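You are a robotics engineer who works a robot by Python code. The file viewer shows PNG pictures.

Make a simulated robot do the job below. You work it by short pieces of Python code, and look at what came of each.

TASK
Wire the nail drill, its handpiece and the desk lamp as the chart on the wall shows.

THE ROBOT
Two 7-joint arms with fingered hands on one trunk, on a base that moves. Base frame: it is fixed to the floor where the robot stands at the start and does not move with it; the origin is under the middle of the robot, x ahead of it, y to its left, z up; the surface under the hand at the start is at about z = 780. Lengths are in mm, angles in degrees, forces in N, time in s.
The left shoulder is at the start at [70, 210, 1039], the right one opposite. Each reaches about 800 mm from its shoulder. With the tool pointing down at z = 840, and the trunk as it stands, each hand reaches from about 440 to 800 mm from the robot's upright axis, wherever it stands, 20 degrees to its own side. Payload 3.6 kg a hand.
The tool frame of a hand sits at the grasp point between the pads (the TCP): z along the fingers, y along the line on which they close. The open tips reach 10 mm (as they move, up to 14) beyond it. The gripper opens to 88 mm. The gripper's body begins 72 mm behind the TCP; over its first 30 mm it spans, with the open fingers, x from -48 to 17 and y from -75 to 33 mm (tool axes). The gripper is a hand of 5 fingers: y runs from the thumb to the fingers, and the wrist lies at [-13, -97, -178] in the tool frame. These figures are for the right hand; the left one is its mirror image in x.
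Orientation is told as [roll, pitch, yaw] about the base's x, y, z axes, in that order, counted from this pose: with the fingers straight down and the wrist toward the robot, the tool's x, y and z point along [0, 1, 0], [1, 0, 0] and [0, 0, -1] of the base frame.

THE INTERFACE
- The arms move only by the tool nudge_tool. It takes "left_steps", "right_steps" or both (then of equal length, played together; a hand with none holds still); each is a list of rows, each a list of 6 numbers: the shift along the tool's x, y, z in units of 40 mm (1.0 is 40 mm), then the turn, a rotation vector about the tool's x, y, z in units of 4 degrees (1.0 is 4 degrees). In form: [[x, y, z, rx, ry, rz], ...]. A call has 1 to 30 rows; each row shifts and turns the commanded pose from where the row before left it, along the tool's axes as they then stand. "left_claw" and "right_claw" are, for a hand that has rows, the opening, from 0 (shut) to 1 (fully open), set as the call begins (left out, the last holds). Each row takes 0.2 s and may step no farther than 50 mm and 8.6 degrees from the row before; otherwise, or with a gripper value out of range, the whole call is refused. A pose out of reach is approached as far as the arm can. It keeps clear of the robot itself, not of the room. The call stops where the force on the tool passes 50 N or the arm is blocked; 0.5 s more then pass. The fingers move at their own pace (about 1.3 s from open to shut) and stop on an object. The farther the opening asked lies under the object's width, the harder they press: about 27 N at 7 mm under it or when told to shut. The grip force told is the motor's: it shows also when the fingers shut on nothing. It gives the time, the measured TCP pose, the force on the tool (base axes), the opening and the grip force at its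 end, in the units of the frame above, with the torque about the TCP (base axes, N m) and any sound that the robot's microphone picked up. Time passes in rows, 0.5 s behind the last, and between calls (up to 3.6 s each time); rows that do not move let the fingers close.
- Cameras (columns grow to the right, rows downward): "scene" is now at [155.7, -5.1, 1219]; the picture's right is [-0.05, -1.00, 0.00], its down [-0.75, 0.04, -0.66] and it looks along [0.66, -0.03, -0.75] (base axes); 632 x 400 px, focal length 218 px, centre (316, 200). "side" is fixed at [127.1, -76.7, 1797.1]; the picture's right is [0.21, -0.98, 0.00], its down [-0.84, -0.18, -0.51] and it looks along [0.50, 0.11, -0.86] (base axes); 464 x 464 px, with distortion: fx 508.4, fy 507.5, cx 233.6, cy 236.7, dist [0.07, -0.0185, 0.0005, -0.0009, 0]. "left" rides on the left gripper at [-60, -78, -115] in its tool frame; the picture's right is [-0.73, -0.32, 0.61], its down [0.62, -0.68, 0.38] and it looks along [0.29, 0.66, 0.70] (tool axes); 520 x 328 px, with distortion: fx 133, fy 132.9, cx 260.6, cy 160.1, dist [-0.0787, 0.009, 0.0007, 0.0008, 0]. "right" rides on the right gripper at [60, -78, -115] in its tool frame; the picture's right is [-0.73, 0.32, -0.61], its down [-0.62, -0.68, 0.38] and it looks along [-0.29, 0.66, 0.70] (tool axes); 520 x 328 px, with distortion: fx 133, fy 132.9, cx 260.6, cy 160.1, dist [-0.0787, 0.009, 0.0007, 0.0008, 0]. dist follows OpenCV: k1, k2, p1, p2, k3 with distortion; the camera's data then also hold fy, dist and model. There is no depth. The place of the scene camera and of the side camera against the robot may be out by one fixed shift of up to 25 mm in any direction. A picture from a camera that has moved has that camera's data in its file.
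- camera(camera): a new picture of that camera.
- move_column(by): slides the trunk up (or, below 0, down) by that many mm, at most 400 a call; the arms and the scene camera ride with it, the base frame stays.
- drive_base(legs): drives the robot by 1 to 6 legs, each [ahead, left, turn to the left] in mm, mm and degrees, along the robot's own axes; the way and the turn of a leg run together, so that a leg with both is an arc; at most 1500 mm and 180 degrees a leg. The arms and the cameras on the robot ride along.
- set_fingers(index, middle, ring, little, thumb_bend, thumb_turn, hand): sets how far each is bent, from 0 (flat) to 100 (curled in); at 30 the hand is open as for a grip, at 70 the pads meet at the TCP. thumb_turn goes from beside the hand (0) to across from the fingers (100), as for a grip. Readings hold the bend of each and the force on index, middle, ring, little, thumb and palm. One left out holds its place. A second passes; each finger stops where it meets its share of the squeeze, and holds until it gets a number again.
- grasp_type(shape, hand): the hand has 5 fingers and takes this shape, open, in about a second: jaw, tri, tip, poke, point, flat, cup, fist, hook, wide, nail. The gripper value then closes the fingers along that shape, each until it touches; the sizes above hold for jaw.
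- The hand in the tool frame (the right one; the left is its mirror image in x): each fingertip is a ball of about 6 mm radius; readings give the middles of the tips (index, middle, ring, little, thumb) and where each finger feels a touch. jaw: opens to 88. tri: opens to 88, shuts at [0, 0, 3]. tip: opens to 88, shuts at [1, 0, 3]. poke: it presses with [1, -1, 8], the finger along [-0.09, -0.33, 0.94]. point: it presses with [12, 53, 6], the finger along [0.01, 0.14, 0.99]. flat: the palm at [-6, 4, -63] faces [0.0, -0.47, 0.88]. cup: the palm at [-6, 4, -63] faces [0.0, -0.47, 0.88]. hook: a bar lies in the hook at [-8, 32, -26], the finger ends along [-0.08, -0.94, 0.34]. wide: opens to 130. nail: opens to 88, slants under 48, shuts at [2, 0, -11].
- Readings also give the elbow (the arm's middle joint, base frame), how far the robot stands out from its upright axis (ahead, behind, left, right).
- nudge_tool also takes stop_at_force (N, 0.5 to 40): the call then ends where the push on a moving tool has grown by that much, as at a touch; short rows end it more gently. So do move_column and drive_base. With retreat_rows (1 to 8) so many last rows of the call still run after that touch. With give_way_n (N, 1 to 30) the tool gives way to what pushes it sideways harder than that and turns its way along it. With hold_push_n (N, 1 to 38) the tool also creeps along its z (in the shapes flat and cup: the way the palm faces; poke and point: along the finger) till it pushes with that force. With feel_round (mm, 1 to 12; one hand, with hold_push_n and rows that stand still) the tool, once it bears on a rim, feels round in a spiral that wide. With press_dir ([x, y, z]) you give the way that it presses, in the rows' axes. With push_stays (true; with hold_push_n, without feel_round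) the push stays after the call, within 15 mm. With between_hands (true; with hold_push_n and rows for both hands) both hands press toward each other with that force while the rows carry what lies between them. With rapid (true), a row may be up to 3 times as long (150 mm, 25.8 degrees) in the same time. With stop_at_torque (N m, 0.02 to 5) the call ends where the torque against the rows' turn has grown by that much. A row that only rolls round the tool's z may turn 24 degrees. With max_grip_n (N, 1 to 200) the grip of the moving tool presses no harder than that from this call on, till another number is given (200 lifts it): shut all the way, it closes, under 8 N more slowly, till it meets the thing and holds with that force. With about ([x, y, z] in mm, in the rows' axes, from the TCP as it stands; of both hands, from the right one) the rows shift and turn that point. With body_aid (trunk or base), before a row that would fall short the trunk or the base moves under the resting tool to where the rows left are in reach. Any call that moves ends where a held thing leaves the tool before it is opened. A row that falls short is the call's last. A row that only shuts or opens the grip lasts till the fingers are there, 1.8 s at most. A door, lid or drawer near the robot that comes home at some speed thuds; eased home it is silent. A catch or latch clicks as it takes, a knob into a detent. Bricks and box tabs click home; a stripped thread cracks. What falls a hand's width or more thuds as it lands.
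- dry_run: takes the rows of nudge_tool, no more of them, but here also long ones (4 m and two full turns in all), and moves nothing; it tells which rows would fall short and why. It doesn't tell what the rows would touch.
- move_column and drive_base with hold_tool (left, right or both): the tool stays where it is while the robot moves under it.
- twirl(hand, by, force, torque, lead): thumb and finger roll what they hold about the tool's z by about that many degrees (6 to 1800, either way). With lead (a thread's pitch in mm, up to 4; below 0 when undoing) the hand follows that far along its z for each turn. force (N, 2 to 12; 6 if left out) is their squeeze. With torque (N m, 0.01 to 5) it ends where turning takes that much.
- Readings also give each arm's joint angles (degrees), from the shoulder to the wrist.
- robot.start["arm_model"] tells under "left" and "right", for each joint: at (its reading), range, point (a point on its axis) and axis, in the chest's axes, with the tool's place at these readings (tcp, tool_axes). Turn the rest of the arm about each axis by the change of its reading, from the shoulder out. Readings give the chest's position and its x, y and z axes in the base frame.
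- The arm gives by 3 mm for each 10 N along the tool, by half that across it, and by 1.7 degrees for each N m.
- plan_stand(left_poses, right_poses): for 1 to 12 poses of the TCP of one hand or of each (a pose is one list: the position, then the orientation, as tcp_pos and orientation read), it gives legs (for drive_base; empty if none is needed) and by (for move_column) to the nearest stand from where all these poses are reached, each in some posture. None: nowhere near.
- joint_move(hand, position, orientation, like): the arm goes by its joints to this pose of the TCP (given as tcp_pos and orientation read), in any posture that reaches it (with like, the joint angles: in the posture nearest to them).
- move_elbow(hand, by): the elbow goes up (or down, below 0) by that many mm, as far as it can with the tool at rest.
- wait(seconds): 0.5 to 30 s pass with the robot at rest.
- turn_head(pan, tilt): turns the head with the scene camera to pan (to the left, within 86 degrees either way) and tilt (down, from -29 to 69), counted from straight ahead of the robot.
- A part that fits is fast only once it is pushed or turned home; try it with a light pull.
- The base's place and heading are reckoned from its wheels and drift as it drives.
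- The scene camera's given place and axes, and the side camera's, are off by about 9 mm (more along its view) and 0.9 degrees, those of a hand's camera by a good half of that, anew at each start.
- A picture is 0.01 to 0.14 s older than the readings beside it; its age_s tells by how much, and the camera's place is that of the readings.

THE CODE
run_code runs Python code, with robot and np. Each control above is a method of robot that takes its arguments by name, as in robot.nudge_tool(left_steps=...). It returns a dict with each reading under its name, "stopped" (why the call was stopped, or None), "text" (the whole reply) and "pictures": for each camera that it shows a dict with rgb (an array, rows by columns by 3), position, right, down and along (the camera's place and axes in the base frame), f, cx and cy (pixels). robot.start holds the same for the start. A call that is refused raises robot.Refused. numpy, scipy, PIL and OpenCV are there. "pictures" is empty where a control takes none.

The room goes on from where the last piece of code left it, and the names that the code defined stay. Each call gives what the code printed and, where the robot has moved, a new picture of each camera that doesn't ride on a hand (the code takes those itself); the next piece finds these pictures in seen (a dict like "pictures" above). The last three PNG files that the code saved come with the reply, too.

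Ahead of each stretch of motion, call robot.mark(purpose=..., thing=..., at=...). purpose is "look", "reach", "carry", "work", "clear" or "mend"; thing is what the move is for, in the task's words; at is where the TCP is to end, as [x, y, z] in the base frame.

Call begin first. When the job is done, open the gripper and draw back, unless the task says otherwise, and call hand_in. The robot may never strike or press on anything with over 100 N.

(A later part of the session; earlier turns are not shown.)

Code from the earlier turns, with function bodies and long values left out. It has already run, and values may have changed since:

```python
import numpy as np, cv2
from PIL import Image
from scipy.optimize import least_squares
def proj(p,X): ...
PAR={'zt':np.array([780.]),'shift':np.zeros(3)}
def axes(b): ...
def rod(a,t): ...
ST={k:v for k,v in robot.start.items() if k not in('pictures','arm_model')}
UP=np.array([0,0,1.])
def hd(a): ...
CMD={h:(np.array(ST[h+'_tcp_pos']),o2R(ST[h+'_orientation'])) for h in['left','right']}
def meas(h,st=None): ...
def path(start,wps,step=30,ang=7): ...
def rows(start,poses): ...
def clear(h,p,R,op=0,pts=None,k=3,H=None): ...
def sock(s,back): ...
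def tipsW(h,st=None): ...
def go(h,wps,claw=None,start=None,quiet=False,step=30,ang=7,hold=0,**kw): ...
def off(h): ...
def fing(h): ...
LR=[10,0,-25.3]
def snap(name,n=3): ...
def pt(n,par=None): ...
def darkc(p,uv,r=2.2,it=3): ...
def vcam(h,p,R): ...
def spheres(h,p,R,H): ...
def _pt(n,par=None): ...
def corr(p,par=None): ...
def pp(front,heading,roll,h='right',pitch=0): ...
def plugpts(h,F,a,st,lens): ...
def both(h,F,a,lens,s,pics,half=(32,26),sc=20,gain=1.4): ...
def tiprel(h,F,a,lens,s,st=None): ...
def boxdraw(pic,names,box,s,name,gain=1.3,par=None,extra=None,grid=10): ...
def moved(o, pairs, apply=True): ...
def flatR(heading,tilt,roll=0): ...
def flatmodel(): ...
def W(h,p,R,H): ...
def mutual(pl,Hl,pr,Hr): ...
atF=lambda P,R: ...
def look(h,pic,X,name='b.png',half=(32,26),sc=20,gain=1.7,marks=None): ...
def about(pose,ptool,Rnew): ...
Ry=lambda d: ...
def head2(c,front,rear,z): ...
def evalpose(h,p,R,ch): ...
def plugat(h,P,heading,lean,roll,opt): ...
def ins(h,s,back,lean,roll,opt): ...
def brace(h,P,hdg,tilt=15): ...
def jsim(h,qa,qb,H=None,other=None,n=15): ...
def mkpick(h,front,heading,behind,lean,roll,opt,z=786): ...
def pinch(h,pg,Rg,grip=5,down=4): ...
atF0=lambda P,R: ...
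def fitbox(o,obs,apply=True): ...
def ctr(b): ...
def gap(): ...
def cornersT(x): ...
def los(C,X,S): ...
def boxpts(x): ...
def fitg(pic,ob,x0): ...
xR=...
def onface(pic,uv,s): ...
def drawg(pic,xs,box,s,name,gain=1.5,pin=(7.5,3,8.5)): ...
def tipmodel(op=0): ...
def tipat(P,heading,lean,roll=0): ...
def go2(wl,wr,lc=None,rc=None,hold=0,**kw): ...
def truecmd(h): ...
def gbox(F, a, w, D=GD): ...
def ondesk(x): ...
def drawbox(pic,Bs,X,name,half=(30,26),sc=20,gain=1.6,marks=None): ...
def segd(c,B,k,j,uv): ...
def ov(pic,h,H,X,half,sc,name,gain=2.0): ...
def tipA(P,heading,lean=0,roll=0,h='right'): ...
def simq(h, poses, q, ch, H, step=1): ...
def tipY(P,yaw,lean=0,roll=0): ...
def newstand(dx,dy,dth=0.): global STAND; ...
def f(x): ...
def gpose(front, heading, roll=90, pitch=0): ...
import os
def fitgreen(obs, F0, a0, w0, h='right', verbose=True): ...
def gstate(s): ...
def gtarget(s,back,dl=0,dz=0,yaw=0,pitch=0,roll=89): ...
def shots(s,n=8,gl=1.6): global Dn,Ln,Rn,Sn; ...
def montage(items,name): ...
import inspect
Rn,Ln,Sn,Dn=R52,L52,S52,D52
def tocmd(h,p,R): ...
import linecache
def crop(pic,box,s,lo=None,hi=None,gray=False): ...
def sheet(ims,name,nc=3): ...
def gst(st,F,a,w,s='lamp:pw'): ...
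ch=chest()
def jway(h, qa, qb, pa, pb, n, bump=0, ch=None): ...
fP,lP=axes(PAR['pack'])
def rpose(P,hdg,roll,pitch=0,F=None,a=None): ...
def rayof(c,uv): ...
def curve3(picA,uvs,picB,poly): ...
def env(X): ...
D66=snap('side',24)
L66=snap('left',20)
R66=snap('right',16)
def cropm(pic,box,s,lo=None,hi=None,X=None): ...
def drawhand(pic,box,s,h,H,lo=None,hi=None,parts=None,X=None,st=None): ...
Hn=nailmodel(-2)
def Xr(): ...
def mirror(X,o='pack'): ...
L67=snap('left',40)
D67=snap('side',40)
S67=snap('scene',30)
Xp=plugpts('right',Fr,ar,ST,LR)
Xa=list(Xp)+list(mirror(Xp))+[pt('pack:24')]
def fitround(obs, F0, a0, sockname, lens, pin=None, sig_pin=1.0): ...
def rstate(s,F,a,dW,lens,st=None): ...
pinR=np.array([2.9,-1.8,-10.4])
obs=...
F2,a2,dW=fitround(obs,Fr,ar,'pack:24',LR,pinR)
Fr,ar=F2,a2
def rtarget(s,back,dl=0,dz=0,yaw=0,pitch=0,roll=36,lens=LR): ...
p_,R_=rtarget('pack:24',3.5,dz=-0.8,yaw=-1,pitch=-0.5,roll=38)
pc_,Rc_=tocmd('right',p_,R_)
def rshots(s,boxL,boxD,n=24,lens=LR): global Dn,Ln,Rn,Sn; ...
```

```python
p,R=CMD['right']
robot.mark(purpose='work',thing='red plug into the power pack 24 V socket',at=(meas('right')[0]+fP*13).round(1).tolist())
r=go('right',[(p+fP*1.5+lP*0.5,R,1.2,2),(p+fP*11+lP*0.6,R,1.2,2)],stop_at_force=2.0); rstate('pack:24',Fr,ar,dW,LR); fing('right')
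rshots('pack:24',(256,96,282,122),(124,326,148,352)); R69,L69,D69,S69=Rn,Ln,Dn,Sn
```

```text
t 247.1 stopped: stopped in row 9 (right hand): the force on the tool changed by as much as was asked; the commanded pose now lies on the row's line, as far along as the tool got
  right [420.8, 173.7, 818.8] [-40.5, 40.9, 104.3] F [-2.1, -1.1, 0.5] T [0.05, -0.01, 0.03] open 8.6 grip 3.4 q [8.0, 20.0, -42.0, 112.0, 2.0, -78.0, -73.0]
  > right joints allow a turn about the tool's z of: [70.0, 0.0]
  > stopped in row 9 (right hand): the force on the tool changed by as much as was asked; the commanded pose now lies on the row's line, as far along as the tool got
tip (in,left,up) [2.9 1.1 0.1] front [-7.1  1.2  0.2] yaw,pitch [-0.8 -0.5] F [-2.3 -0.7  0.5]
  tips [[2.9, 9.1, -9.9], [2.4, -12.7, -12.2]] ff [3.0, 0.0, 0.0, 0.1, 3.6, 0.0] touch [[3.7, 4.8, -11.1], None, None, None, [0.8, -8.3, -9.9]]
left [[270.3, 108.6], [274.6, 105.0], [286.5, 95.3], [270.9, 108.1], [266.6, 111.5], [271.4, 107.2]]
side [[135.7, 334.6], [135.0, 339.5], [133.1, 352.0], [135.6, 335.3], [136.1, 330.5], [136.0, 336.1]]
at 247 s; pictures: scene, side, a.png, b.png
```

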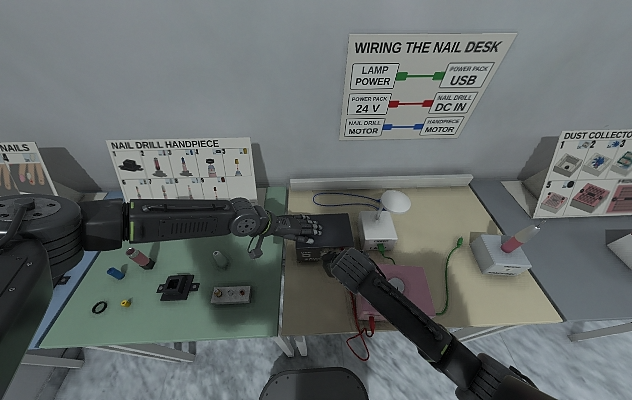

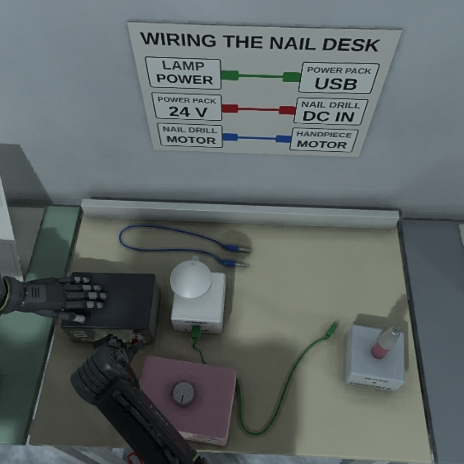

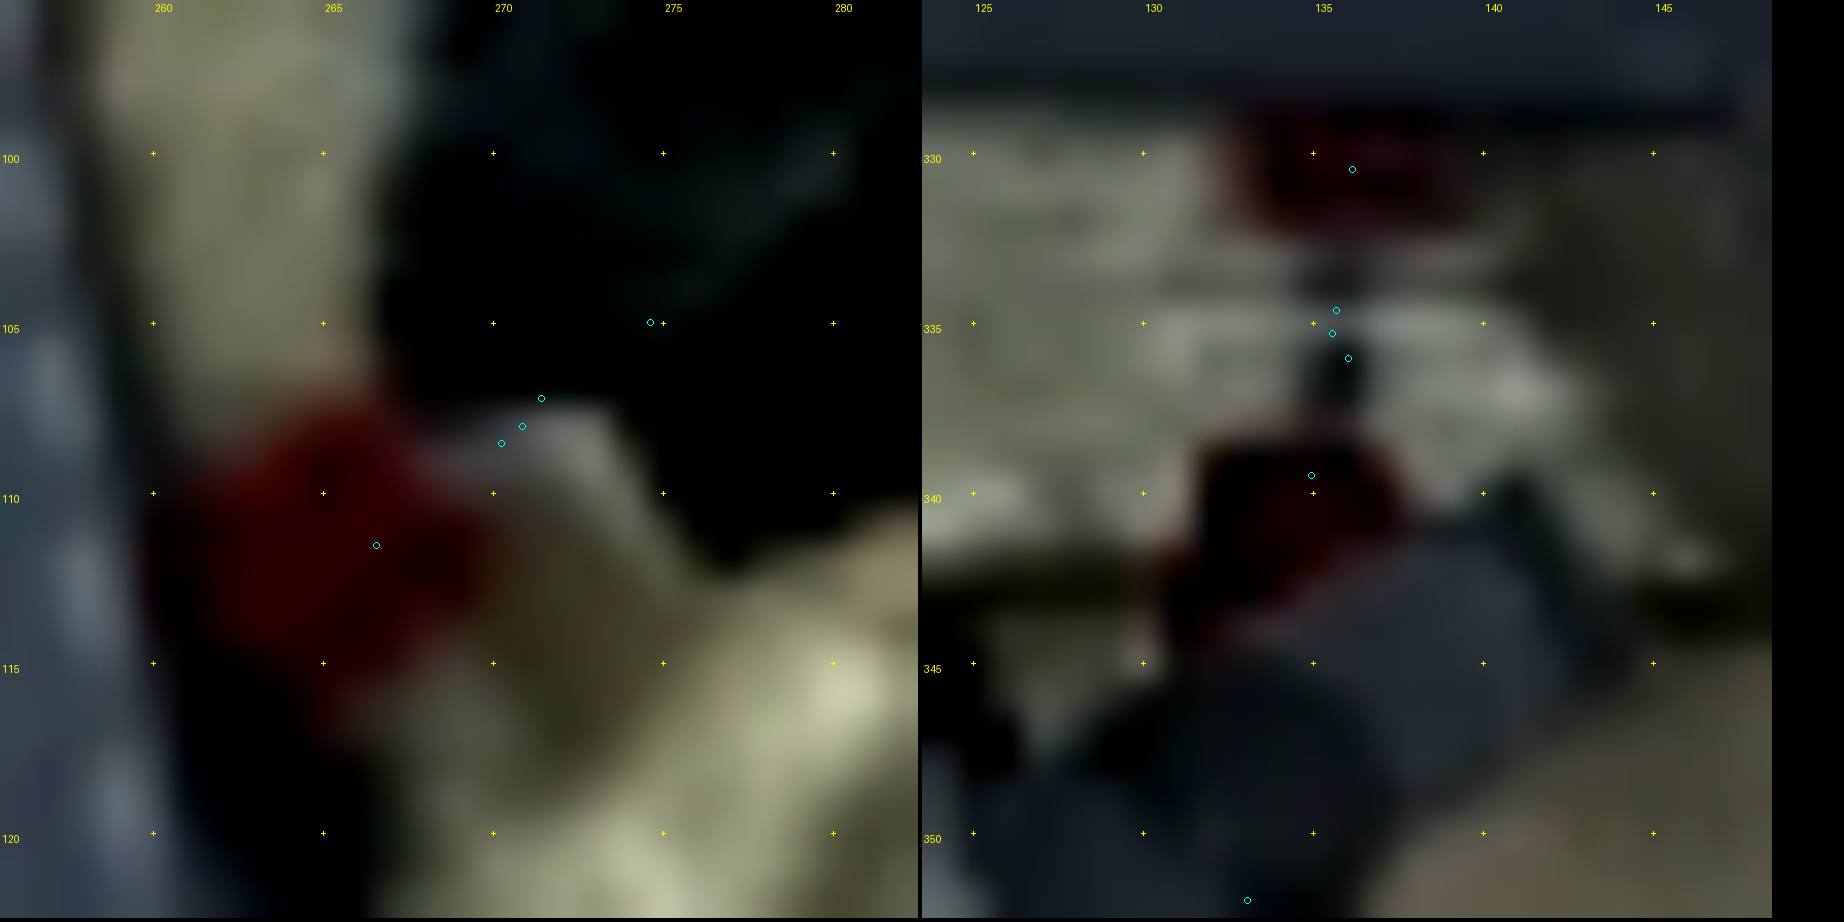

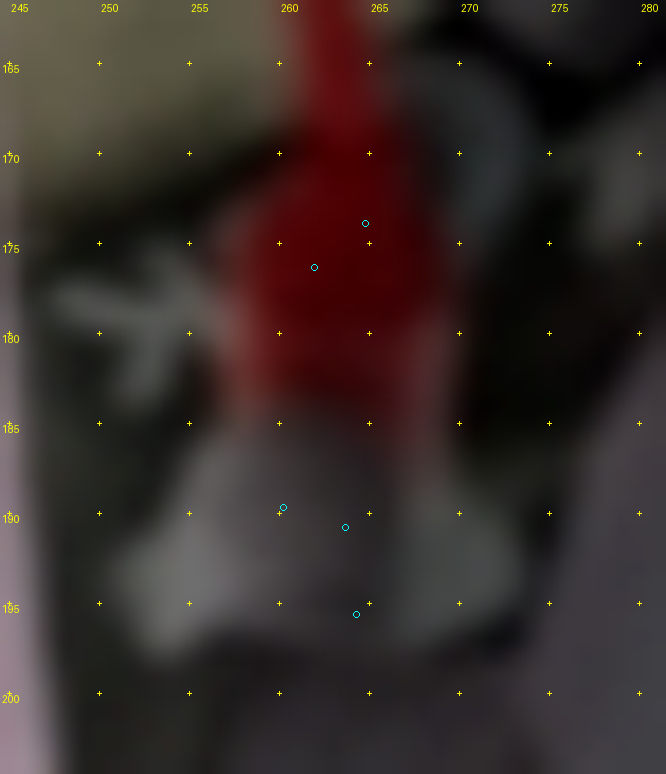

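```python
p,R=meas('right'); Pn=p+R@pinR
def leanback(p,R,deg,piv,d):
    Rr=rod(R[:,1],np.radians(deg)); return piv+d+Rr@(p-piv),Rr@R
sg=1 if (leanback(p,R,4,Pn,0)[1][:,2]@fP>R[:,2]@fP) else -1
w1=leanback(p,R,sg*3,Pn,-lP*1.4-UP*1.0+fP*0.3); w2=leanback(p,R,sg*4,Pn,-lP*1.6-UP*1.0+fP*14)
print(sg,clear('right',w1[0]+dW,w1[1],H=Hn),clear('right',w2[0]+dW-fP*5,w2[1],H=Hn))
wq=[(w1[0],w1[1],0.6,1.0),(w2[0],w2[1],1.2,2)]
t_=robot.dry_run(right_steps=rows(CMD['right'],path(CMD['right'],wq)))['text']; print(t_[:160])
if 'short' not in t_:
    r=go('right',wq,claw=0.0,max_grip_n=14,stop_at_force=15); rstate('pack:24',Fr,ar,dW,LR); fing('right')
    rshots('pack:24',(256,96,282,122),(124,326,148,352)); R70,L70,D70,S70=Rn,Ln,Dn,Sn
```

```text
-1 [(12, 'pack', 'little'), (18, 'drill', 'thumb'), (36, 'knob', 'cam')] [(4, 'pack', 'little'), (19, 'drill', 'cam'), (31, 'knob', 'cam')]
every row is in reach
right fingertips at the last pose, as now bent (base frame): [[424.0, 182.0, 816.0], [404.0, 190.0, 848.0], [408.0, 198.0, 860.0], [409.0,
t 250.8 stopped: None
  right [430.6, 174.9, 818.1] [-44.4, 40.8, 104.3] F [-8.8, -1.6, -0.8] T [0.03, -0.02, 0.02] open 8.6 grip 13.9 q [8.0, 22.0, -42.0, 111.0, 2.0, -73.0, -75.0]
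  > right joints allow a turn about the tool's z of: [70.0, -10.0]
tip (in,left,up) [12.3  1.2  0.3] front [ 2.3  0.9 -0.1] yaw,pitch [1.8 2.4] F [-8.9  0.1 -0.8]
  tips [[5.5, 7.9, -10.9], [6.2, -13.4, -12.5]] ff [14.5, 0.0, 0.0, 0.0, 13.5, 0.0] touch [[3.1, 3.7, -8.2], None, None, None, [3.9, -7.2, -9.3]]
left [[266.2, 111.9], [270.6, 108.4], [282.3, 99.3], [275.0, 104.7], [270.7, 108.3], [271.5, 107.3]]
side [[136.2, 330.0], [135.7, 334.9], [134.6, 347.5], [134.9, 339.9], [135.7, 335.1], [136.0, 336.1]]
at 251 s; pictures: scene, side, a.png, b.png
```

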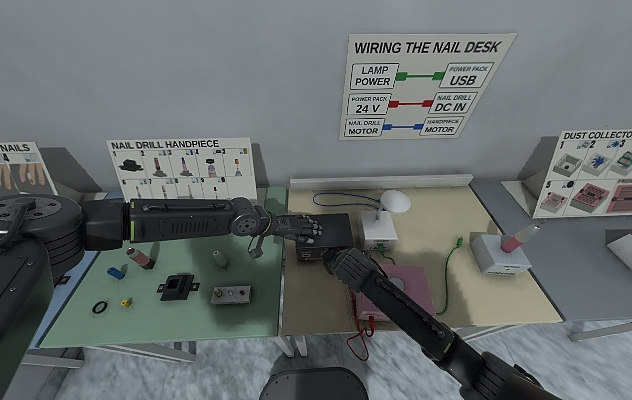

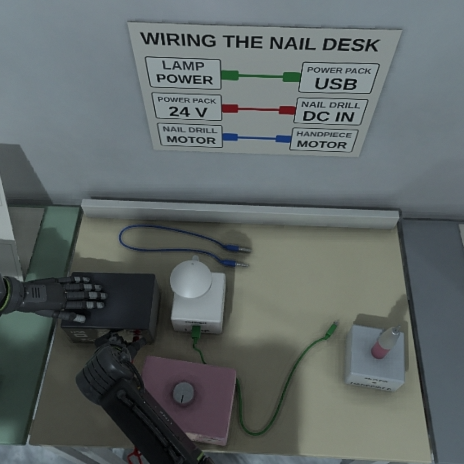

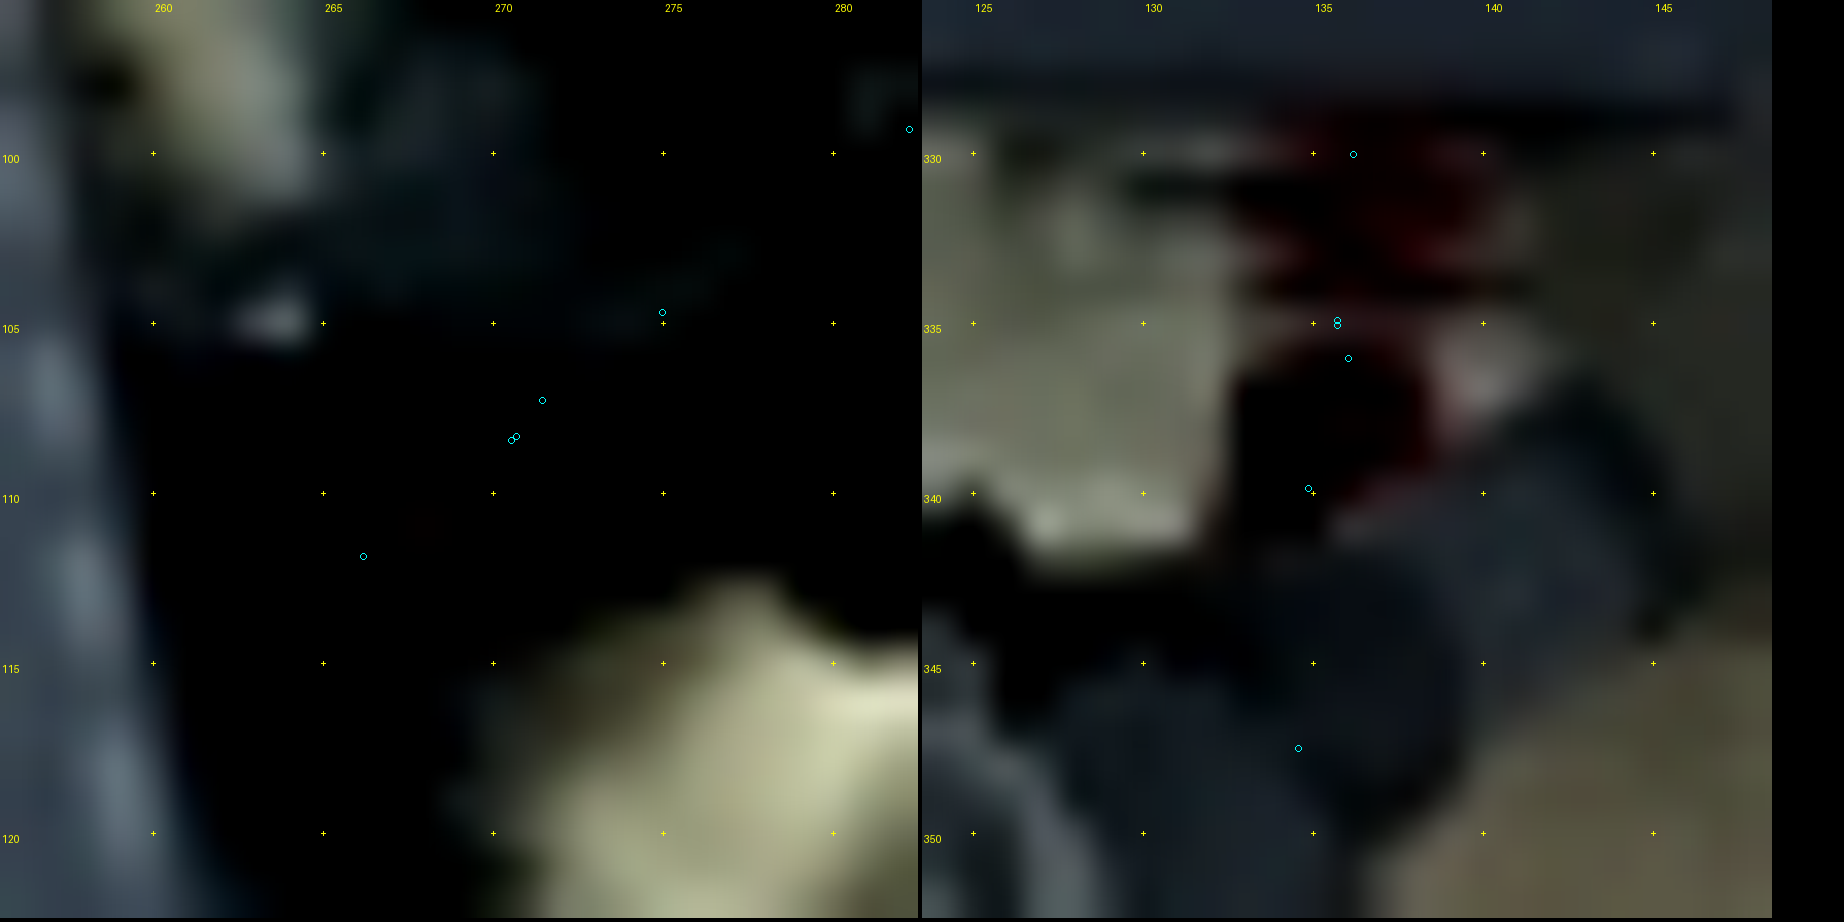

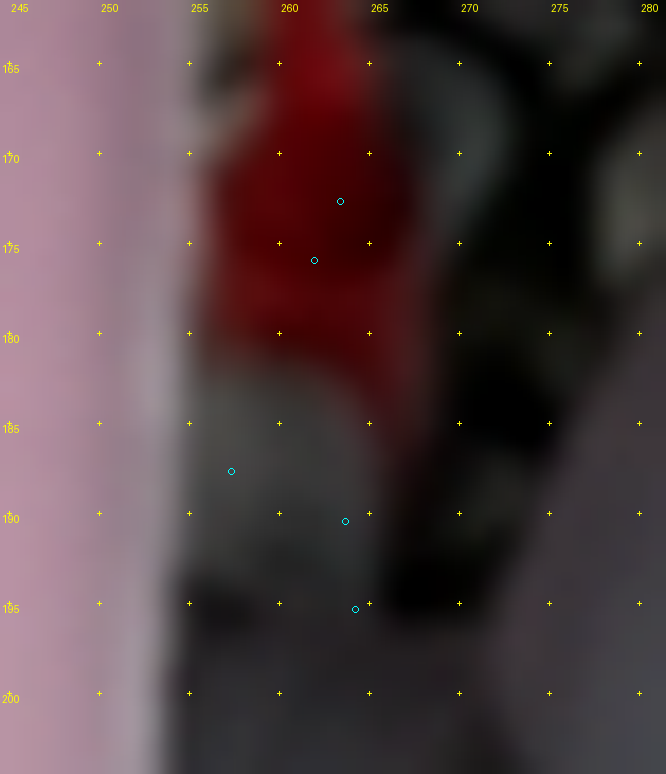

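```python
print({k:v for k,v in ST.items() if 'bend' in k and 'right' in k})
p,R=meas('right'); Pn=p+R@np.array([5.8,-2.7,-11.7])
for dl_,dr_ in ((0,0),(4,0),(6,3),(8,5)):
    q_=leanback(p,R,-dl_,Pn,fP*4); Rr=rod(fP,np.radians(-dr_)); q_=(Pn+fP*4+Rr@(q_[0]-Pn-fP*4),Rr@q_[1]); print(dl_,dr_,clear('right',q_[0],q_[1],H=Hn),evalpose('right',*q_,ch)[0][1].round())
pc_,Rc_=CMD['right']; Pc=pc_+Rc_@np.array([5.8,-2.7,-11.7])
def mv(dl_,dr_,d):
    q_=leanback(pc_,Rc_,-dl_,Pc,d); Rr=rod(fP,np.radians(-dr_)); return Pc+d+Rr@(q_[0]-Pc-d),Rr@q_[1]
wq=[mv(4,2,fP*1.0)+(1.5,1.5),mv(6,3,fP*8-lP*0.3)+(1.2,1.5)]
t_=robot.dry_run(right_steps=rows(CMD['right'],path(CMD['right'],wq)))['text']; print(t_[:100])
if 'short' not in t_:
    r=go('right',wq,max_grip_n=16,claw=0.0,stop_at_force=10); rstate('pack:24',Fr,ar,dW,LR); fing('right')
    rshots('pack:24',(256,96,282,122),(124,326,148,352)); R71,L71,D71,S71=Rn,Ln,Dn,Sn
```

```text
{'right_bend': [74.0, 100.0, 100.0, 100.0, 50.0, 100.0]}
0 0 [(1, 'pack', 'little'), (23, 'drill', 'cam'), (34, 'knob', 'cam')] [ 3. 21.]
4 0 [(4, 'pack', 'little'), (16, 'drill', 'cam'), (26, 'knob', 'cam')] [-2. 21.]
6 3 [(5, 'pack', 'thumb'), (16, 'drill', 'cam'), (27, 'knob', 'cam')] [-2. 19.]
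8 5 [(6, 'pack', 'thumb'), (14, 'drill', 'cam'), (27, 'knob', 'cam')] [-3. 17.]
every row is in reach
right fingertips at the last pose, as now bent (base frame): [[430.0, 181.0, 8
t 253.2 stopped: None
  right [437.0, 175.8, 818.7] [-50.0, 43.5, 104.3] F [-14.8, -4.0, -4.1] T [0.02, -0.06, 0.02] open 8.7 grip 15.4 q [8.0, 24.0, -44.0, 111.0, -1.0, -69.0, -76.0]
  > right joints allow a turn about the tool's z of: [70.0, -10.0]
  > heard: snap
tip (in,left,up) [18.   2.4  2.1] front [8.1 1.4 1. ] yaw,pitch [5.7 6.5] F [-15.3  -1.2  -4.1]
  tips [[3.4, 9.2, -10.9], [7.1, -11.9, -12.4]] ff [18.7, 0.1, 0.0, 0.0, 18.1, 0.0] touch [[1.0, 4.9, -6.6], None, None, None, [3.4, -8.2, -8.1]]
left [[263.1, 113.4], [267.5, 110.0], [279.2, 101.3], [276.7, 102.1], [272.6, 105.9], [271.2, 107.1]]
side [[135.8, 327.0], [135.8, 331.9], [135.7, 344.7], [133.8, 342.3], [135.0, 337.7], [136.0, 336.1]]
at 253 s; pictures: scene, side, a.png, b.png
```

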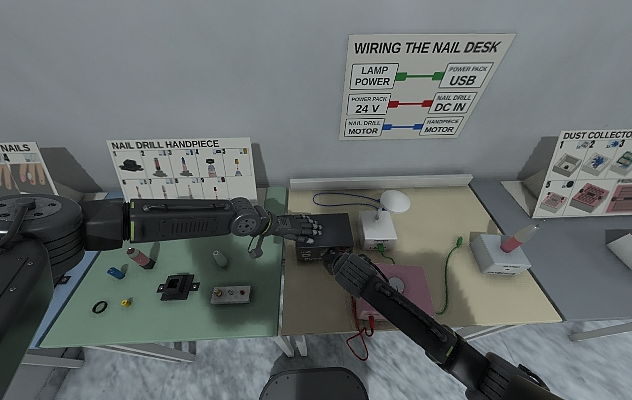

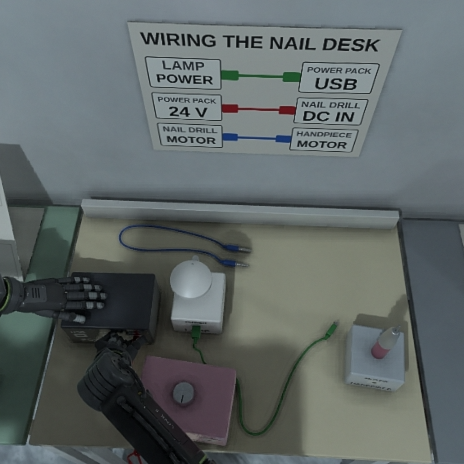

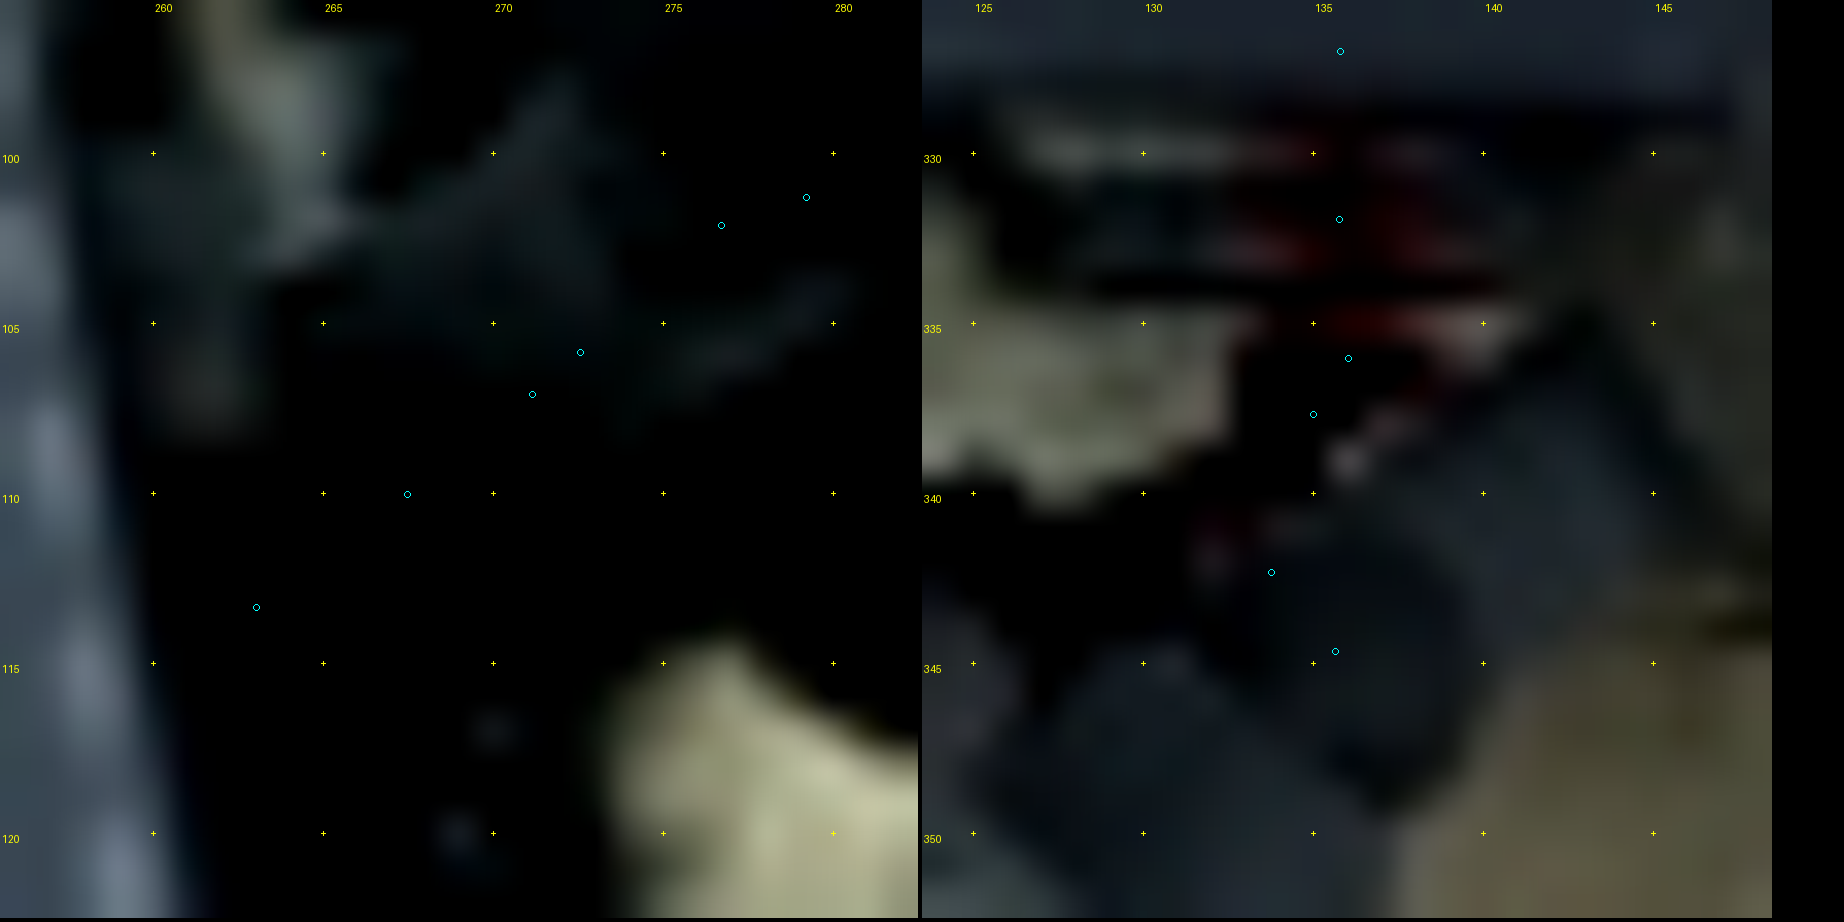

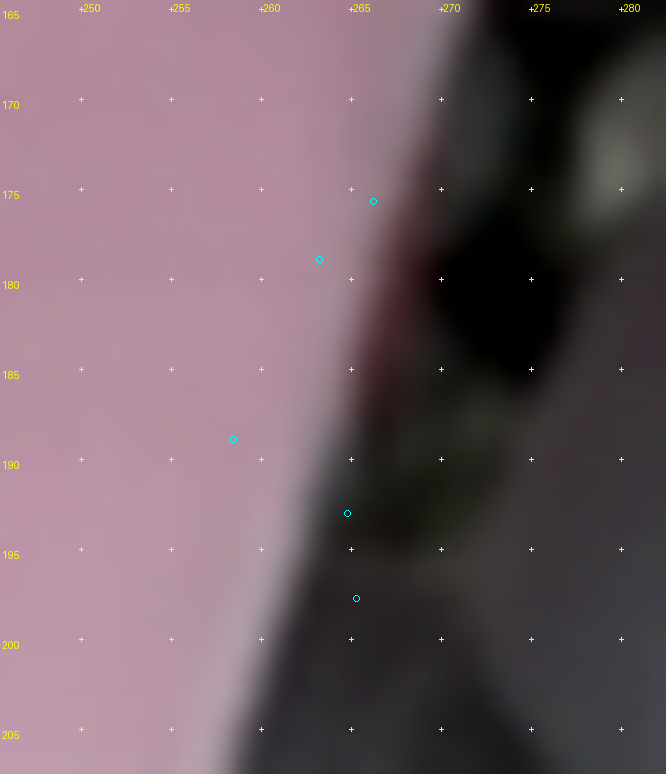

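```python
pc_,Rc_=CMD['right']; print((truecmd('right')-meas('right')[0]).round(1))
robot.mark(purpose='work',thing='red plug in 24 V (light pull)',at=(meas('right')[0]-fP*7).round(1).tolist())
r=go('right',[(pc_-fP*7-UP*1.5-lP*0.6,Rc_,2.5,2.5),(pc_-fP*14-UP*2-lP*0.8,Rc_,1.4,2.5)],hold=2,stop_at_force=20); rstate('pack:24',Fr,ar,dW,LR); fing('right')
D72=snap('side',16); sheet([crop(k,(122,324,150,352),24,5,100) for k in (D71,D72)],'a.png',2)
```

```text
[6.7 0.5 1. ]
t 255.6 stopped: None
  right [432.8, 171.9, 818.0] [-50.5, 43.5, 103.9] F [4.7, -0.8, -0.1] T [0.05, 0.02, -0.03] open 6.6 grip 16.2 q [7.0, 24.0, -44.0, 112.0, -2.0, -68.0, -76.0]
  > right joints allow a turn about the tool's z of: [70.0, -10.0]
tip (in,left,up) [13.1 -0.7  1.5] front [ 3.2 -1.7  0.3] yaw,pitch [5.7 6.9] F [ 4.5 -1.7 -0.1]
  tips [[2.9, 9.3, -10.6], [-1.0, -11.4, -11.4]] ff [12.0, 0.0, 0.0, 0.1, 13.3, 0.0] touch [[-0.7, 4.7, -7.4], None, None, None, [-1.7, -8.4, -7.9]]
at 256 s; pictures: scene, side, a.png
```

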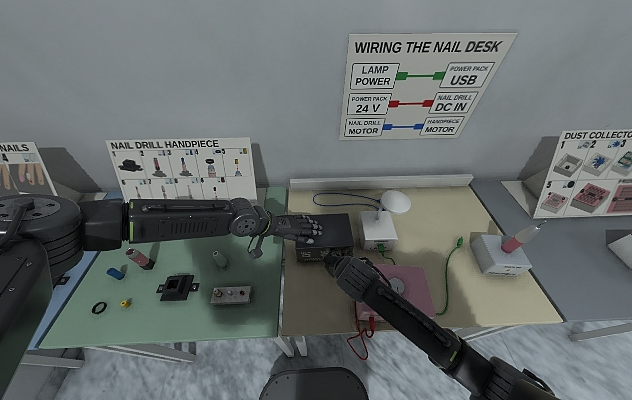

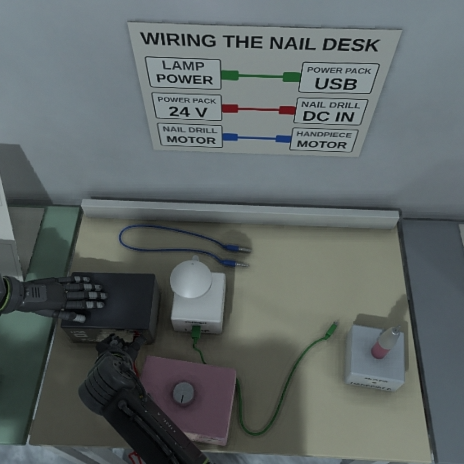

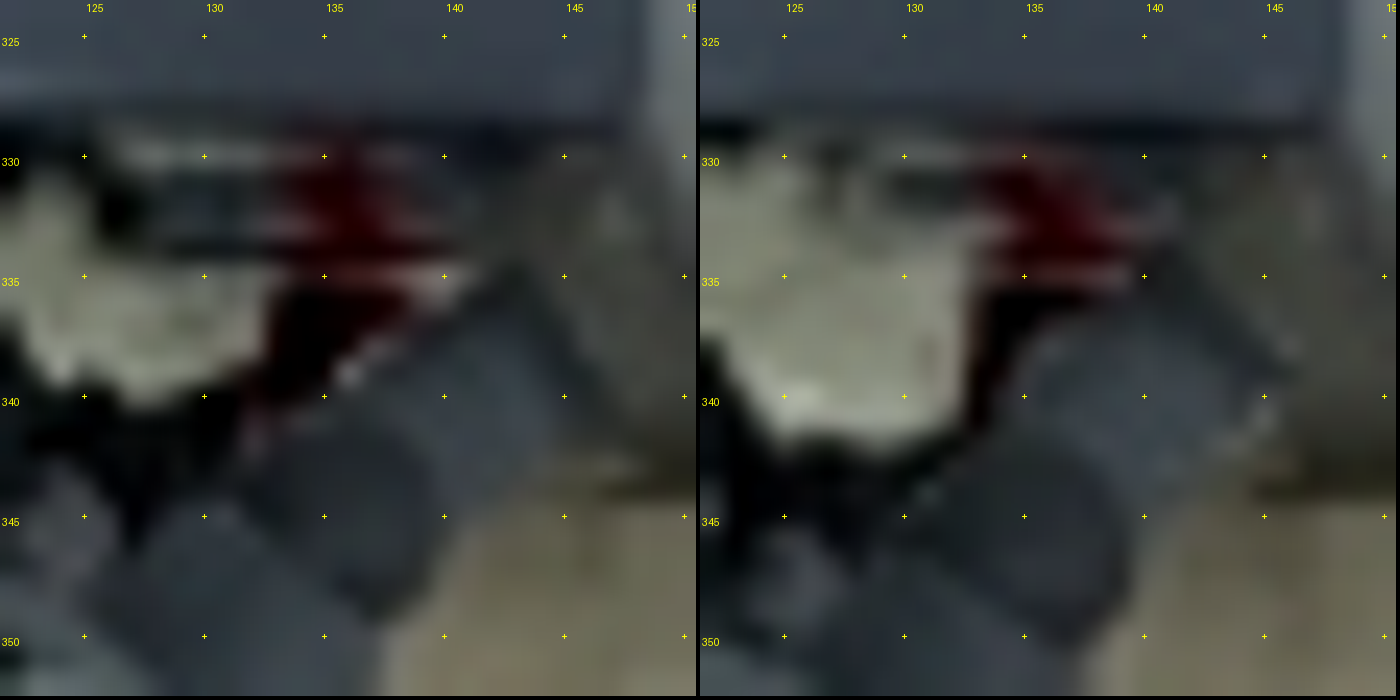

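```python
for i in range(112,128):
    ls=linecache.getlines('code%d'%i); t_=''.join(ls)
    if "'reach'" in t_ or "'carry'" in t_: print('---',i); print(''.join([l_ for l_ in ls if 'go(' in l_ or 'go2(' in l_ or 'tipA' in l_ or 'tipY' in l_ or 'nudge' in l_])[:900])
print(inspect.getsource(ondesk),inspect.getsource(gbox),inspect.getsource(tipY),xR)
D72=snap('side',24); S72=snap('scene',24)
B=ondesk(xR); X=np.array([548,-206,787.]); ims=[]
for pic,half,sc in((D72,(14,16),28),(S72,(10,12),36)):
    drawbox(pic,[B],X,'t.png',half=half,sc=sc,gain=1.3); ims.append(Image.open('t.png').copy())
os.remove('t.png'); sheet(ims,'a.png',2)
```

```text
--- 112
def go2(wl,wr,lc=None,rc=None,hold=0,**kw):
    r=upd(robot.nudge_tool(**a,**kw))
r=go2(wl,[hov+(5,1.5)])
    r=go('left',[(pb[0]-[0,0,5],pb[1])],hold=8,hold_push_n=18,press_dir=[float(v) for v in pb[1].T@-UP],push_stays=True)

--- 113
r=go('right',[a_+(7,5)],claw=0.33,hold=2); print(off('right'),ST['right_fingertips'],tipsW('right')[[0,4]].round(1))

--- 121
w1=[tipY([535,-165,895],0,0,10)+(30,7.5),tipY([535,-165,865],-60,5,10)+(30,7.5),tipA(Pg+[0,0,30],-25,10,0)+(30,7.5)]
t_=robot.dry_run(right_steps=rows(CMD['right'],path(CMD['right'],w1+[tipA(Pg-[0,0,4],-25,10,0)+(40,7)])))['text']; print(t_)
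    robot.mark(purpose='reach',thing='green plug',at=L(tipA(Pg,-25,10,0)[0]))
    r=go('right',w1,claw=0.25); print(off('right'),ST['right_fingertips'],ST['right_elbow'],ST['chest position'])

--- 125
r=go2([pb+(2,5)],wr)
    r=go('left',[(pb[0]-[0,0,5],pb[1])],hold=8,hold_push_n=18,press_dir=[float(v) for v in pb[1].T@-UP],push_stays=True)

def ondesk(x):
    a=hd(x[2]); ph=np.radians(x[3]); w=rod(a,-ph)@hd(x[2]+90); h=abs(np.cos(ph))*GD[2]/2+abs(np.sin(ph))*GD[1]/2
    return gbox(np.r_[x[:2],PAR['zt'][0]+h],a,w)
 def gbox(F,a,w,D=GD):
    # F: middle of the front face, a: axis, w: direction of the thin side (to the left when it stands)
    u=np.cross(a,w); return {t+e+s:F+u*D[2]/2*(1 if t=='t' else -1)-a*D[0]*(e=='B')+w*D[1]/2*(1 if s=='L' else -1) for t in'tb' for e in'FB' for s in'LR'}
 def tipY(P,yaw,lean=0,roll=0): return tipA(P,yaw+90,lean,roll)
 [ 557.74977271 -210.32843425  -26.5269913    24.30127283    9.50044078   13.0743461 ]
at 256 s; pictures: a.png
```

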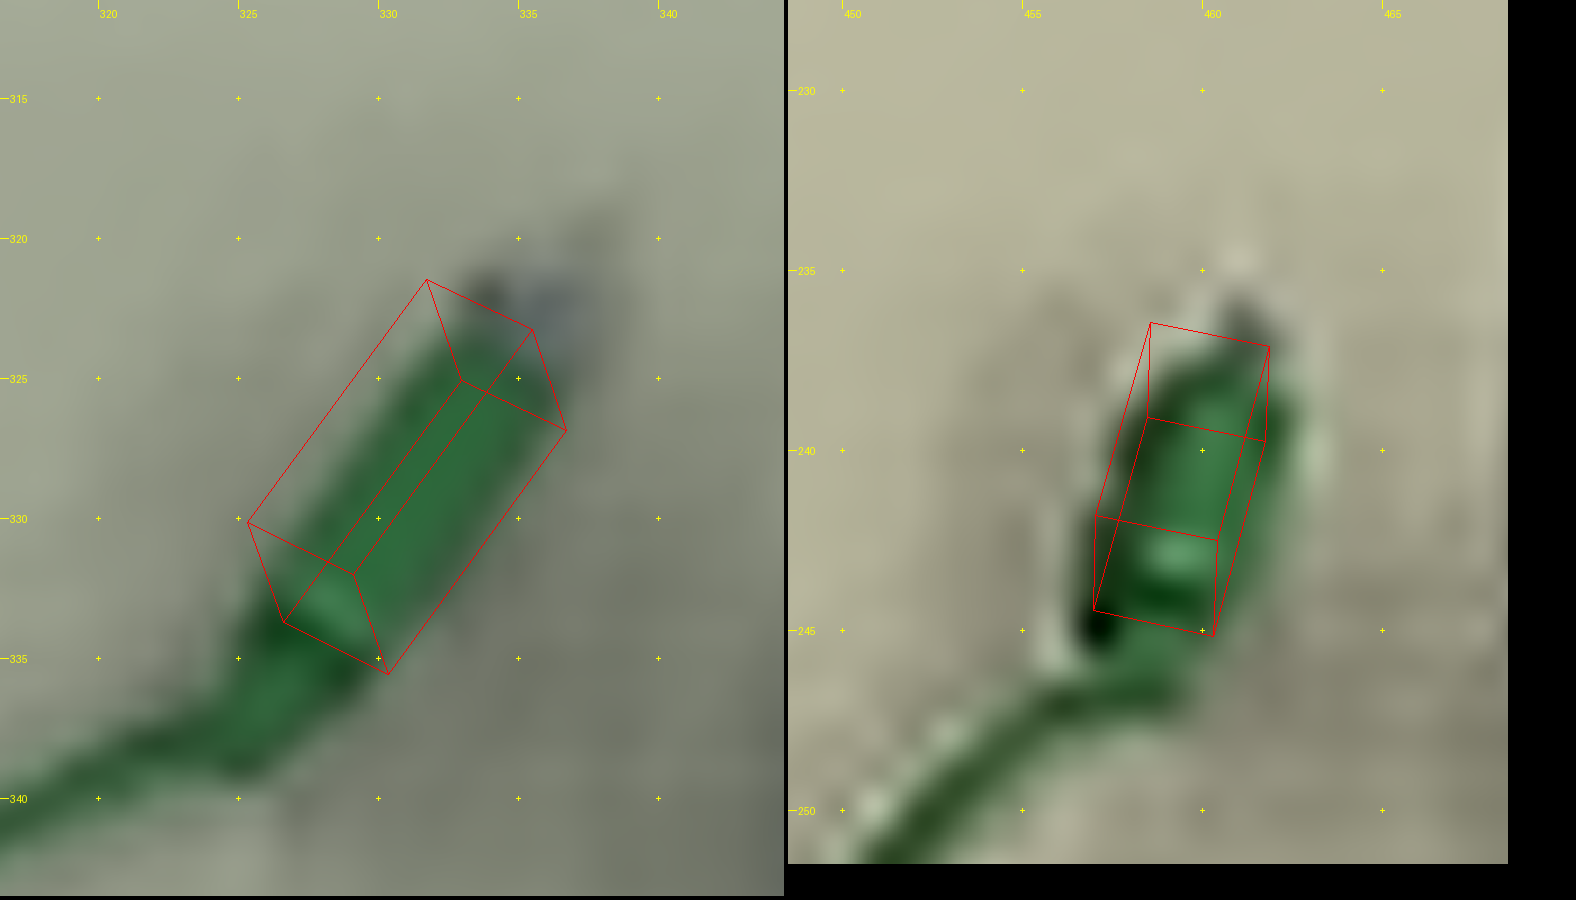

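```python
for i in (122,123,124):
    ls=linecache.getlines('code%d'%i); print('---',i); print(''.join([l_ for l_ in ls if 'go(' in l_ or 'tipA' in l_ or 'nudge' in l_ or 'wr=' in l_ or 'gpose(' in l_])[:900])
gR=[556.3,-210.6,-26.5,0]; B=ondesk(gR); ims=[]
for pic,half,sc in((D72,(14,16),28),(S72,(10,12),36)):
    drawbox(pic,[B],X,'t.png',half=half,sc=sc,gain=1.3); ims.append(Image.open('t.png').copy())
os.remove('t.png'); sheet(ims,'a.png',2)
PgR=np.r_[np.array(gR[:2])-hd(gR[2])[:2]*14,787.5]
for lean in (0,5,10,16):
  for roll in (0,-4):
    p_,R_=tipA(PgR,gR[2],lean,roll); sc,d=evalpose('right',p_,R_,ch); print(lean,roll,sc.round().tolist(),clear('right',p_,R_,H=tipmodel(3)))
if d is not None:
    Q,S_,E=d
    for b2 in (0,1):
        i=S_[1,b2].argmax(); print(b2,Q[1,b2,i].round(),S_[1,b2,i].round(),E[i].round())
```

```text
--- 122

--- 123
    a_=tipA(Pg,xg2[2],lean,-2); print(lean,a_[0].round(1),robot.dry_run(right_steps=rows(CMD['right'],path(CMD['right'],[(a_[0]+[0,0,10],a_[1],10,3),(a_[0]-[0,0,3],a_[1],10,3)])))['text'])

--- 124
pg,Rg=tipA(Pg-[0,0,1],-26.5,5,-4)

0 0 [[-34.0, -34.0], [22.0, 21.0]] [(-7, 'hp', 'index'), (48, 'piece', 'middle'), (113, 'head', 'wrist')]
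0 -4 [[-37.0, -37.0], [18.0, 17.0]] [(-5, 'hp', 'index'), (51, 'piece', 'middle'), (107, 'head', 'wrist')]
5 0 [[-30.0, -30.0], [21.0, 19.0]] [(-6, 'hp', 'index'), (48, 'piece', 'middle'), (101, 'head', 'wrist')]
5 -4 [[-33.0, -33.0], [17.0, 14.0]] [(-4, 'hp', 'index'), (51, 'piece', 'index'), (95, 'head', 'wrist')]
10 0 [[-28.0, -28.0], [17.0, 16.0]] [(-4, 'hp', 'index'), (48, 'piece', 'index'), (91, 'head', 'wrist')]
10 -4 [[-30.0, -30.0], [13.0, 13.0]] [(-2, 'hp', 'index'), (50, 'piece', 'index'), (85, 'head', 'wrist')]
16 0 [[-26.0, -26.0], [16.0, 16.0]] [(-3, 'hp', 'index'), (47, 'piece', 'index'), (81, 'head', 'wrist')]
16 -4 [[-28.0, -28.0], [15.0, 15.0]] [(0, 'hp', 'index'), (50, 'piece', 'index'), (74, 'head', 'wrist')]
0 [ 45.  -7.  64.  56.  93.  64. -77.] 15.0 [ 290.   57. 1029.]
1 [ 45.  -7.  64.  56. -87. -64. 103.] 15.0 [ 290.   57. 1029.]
at 256 s; pictures: a.png
```

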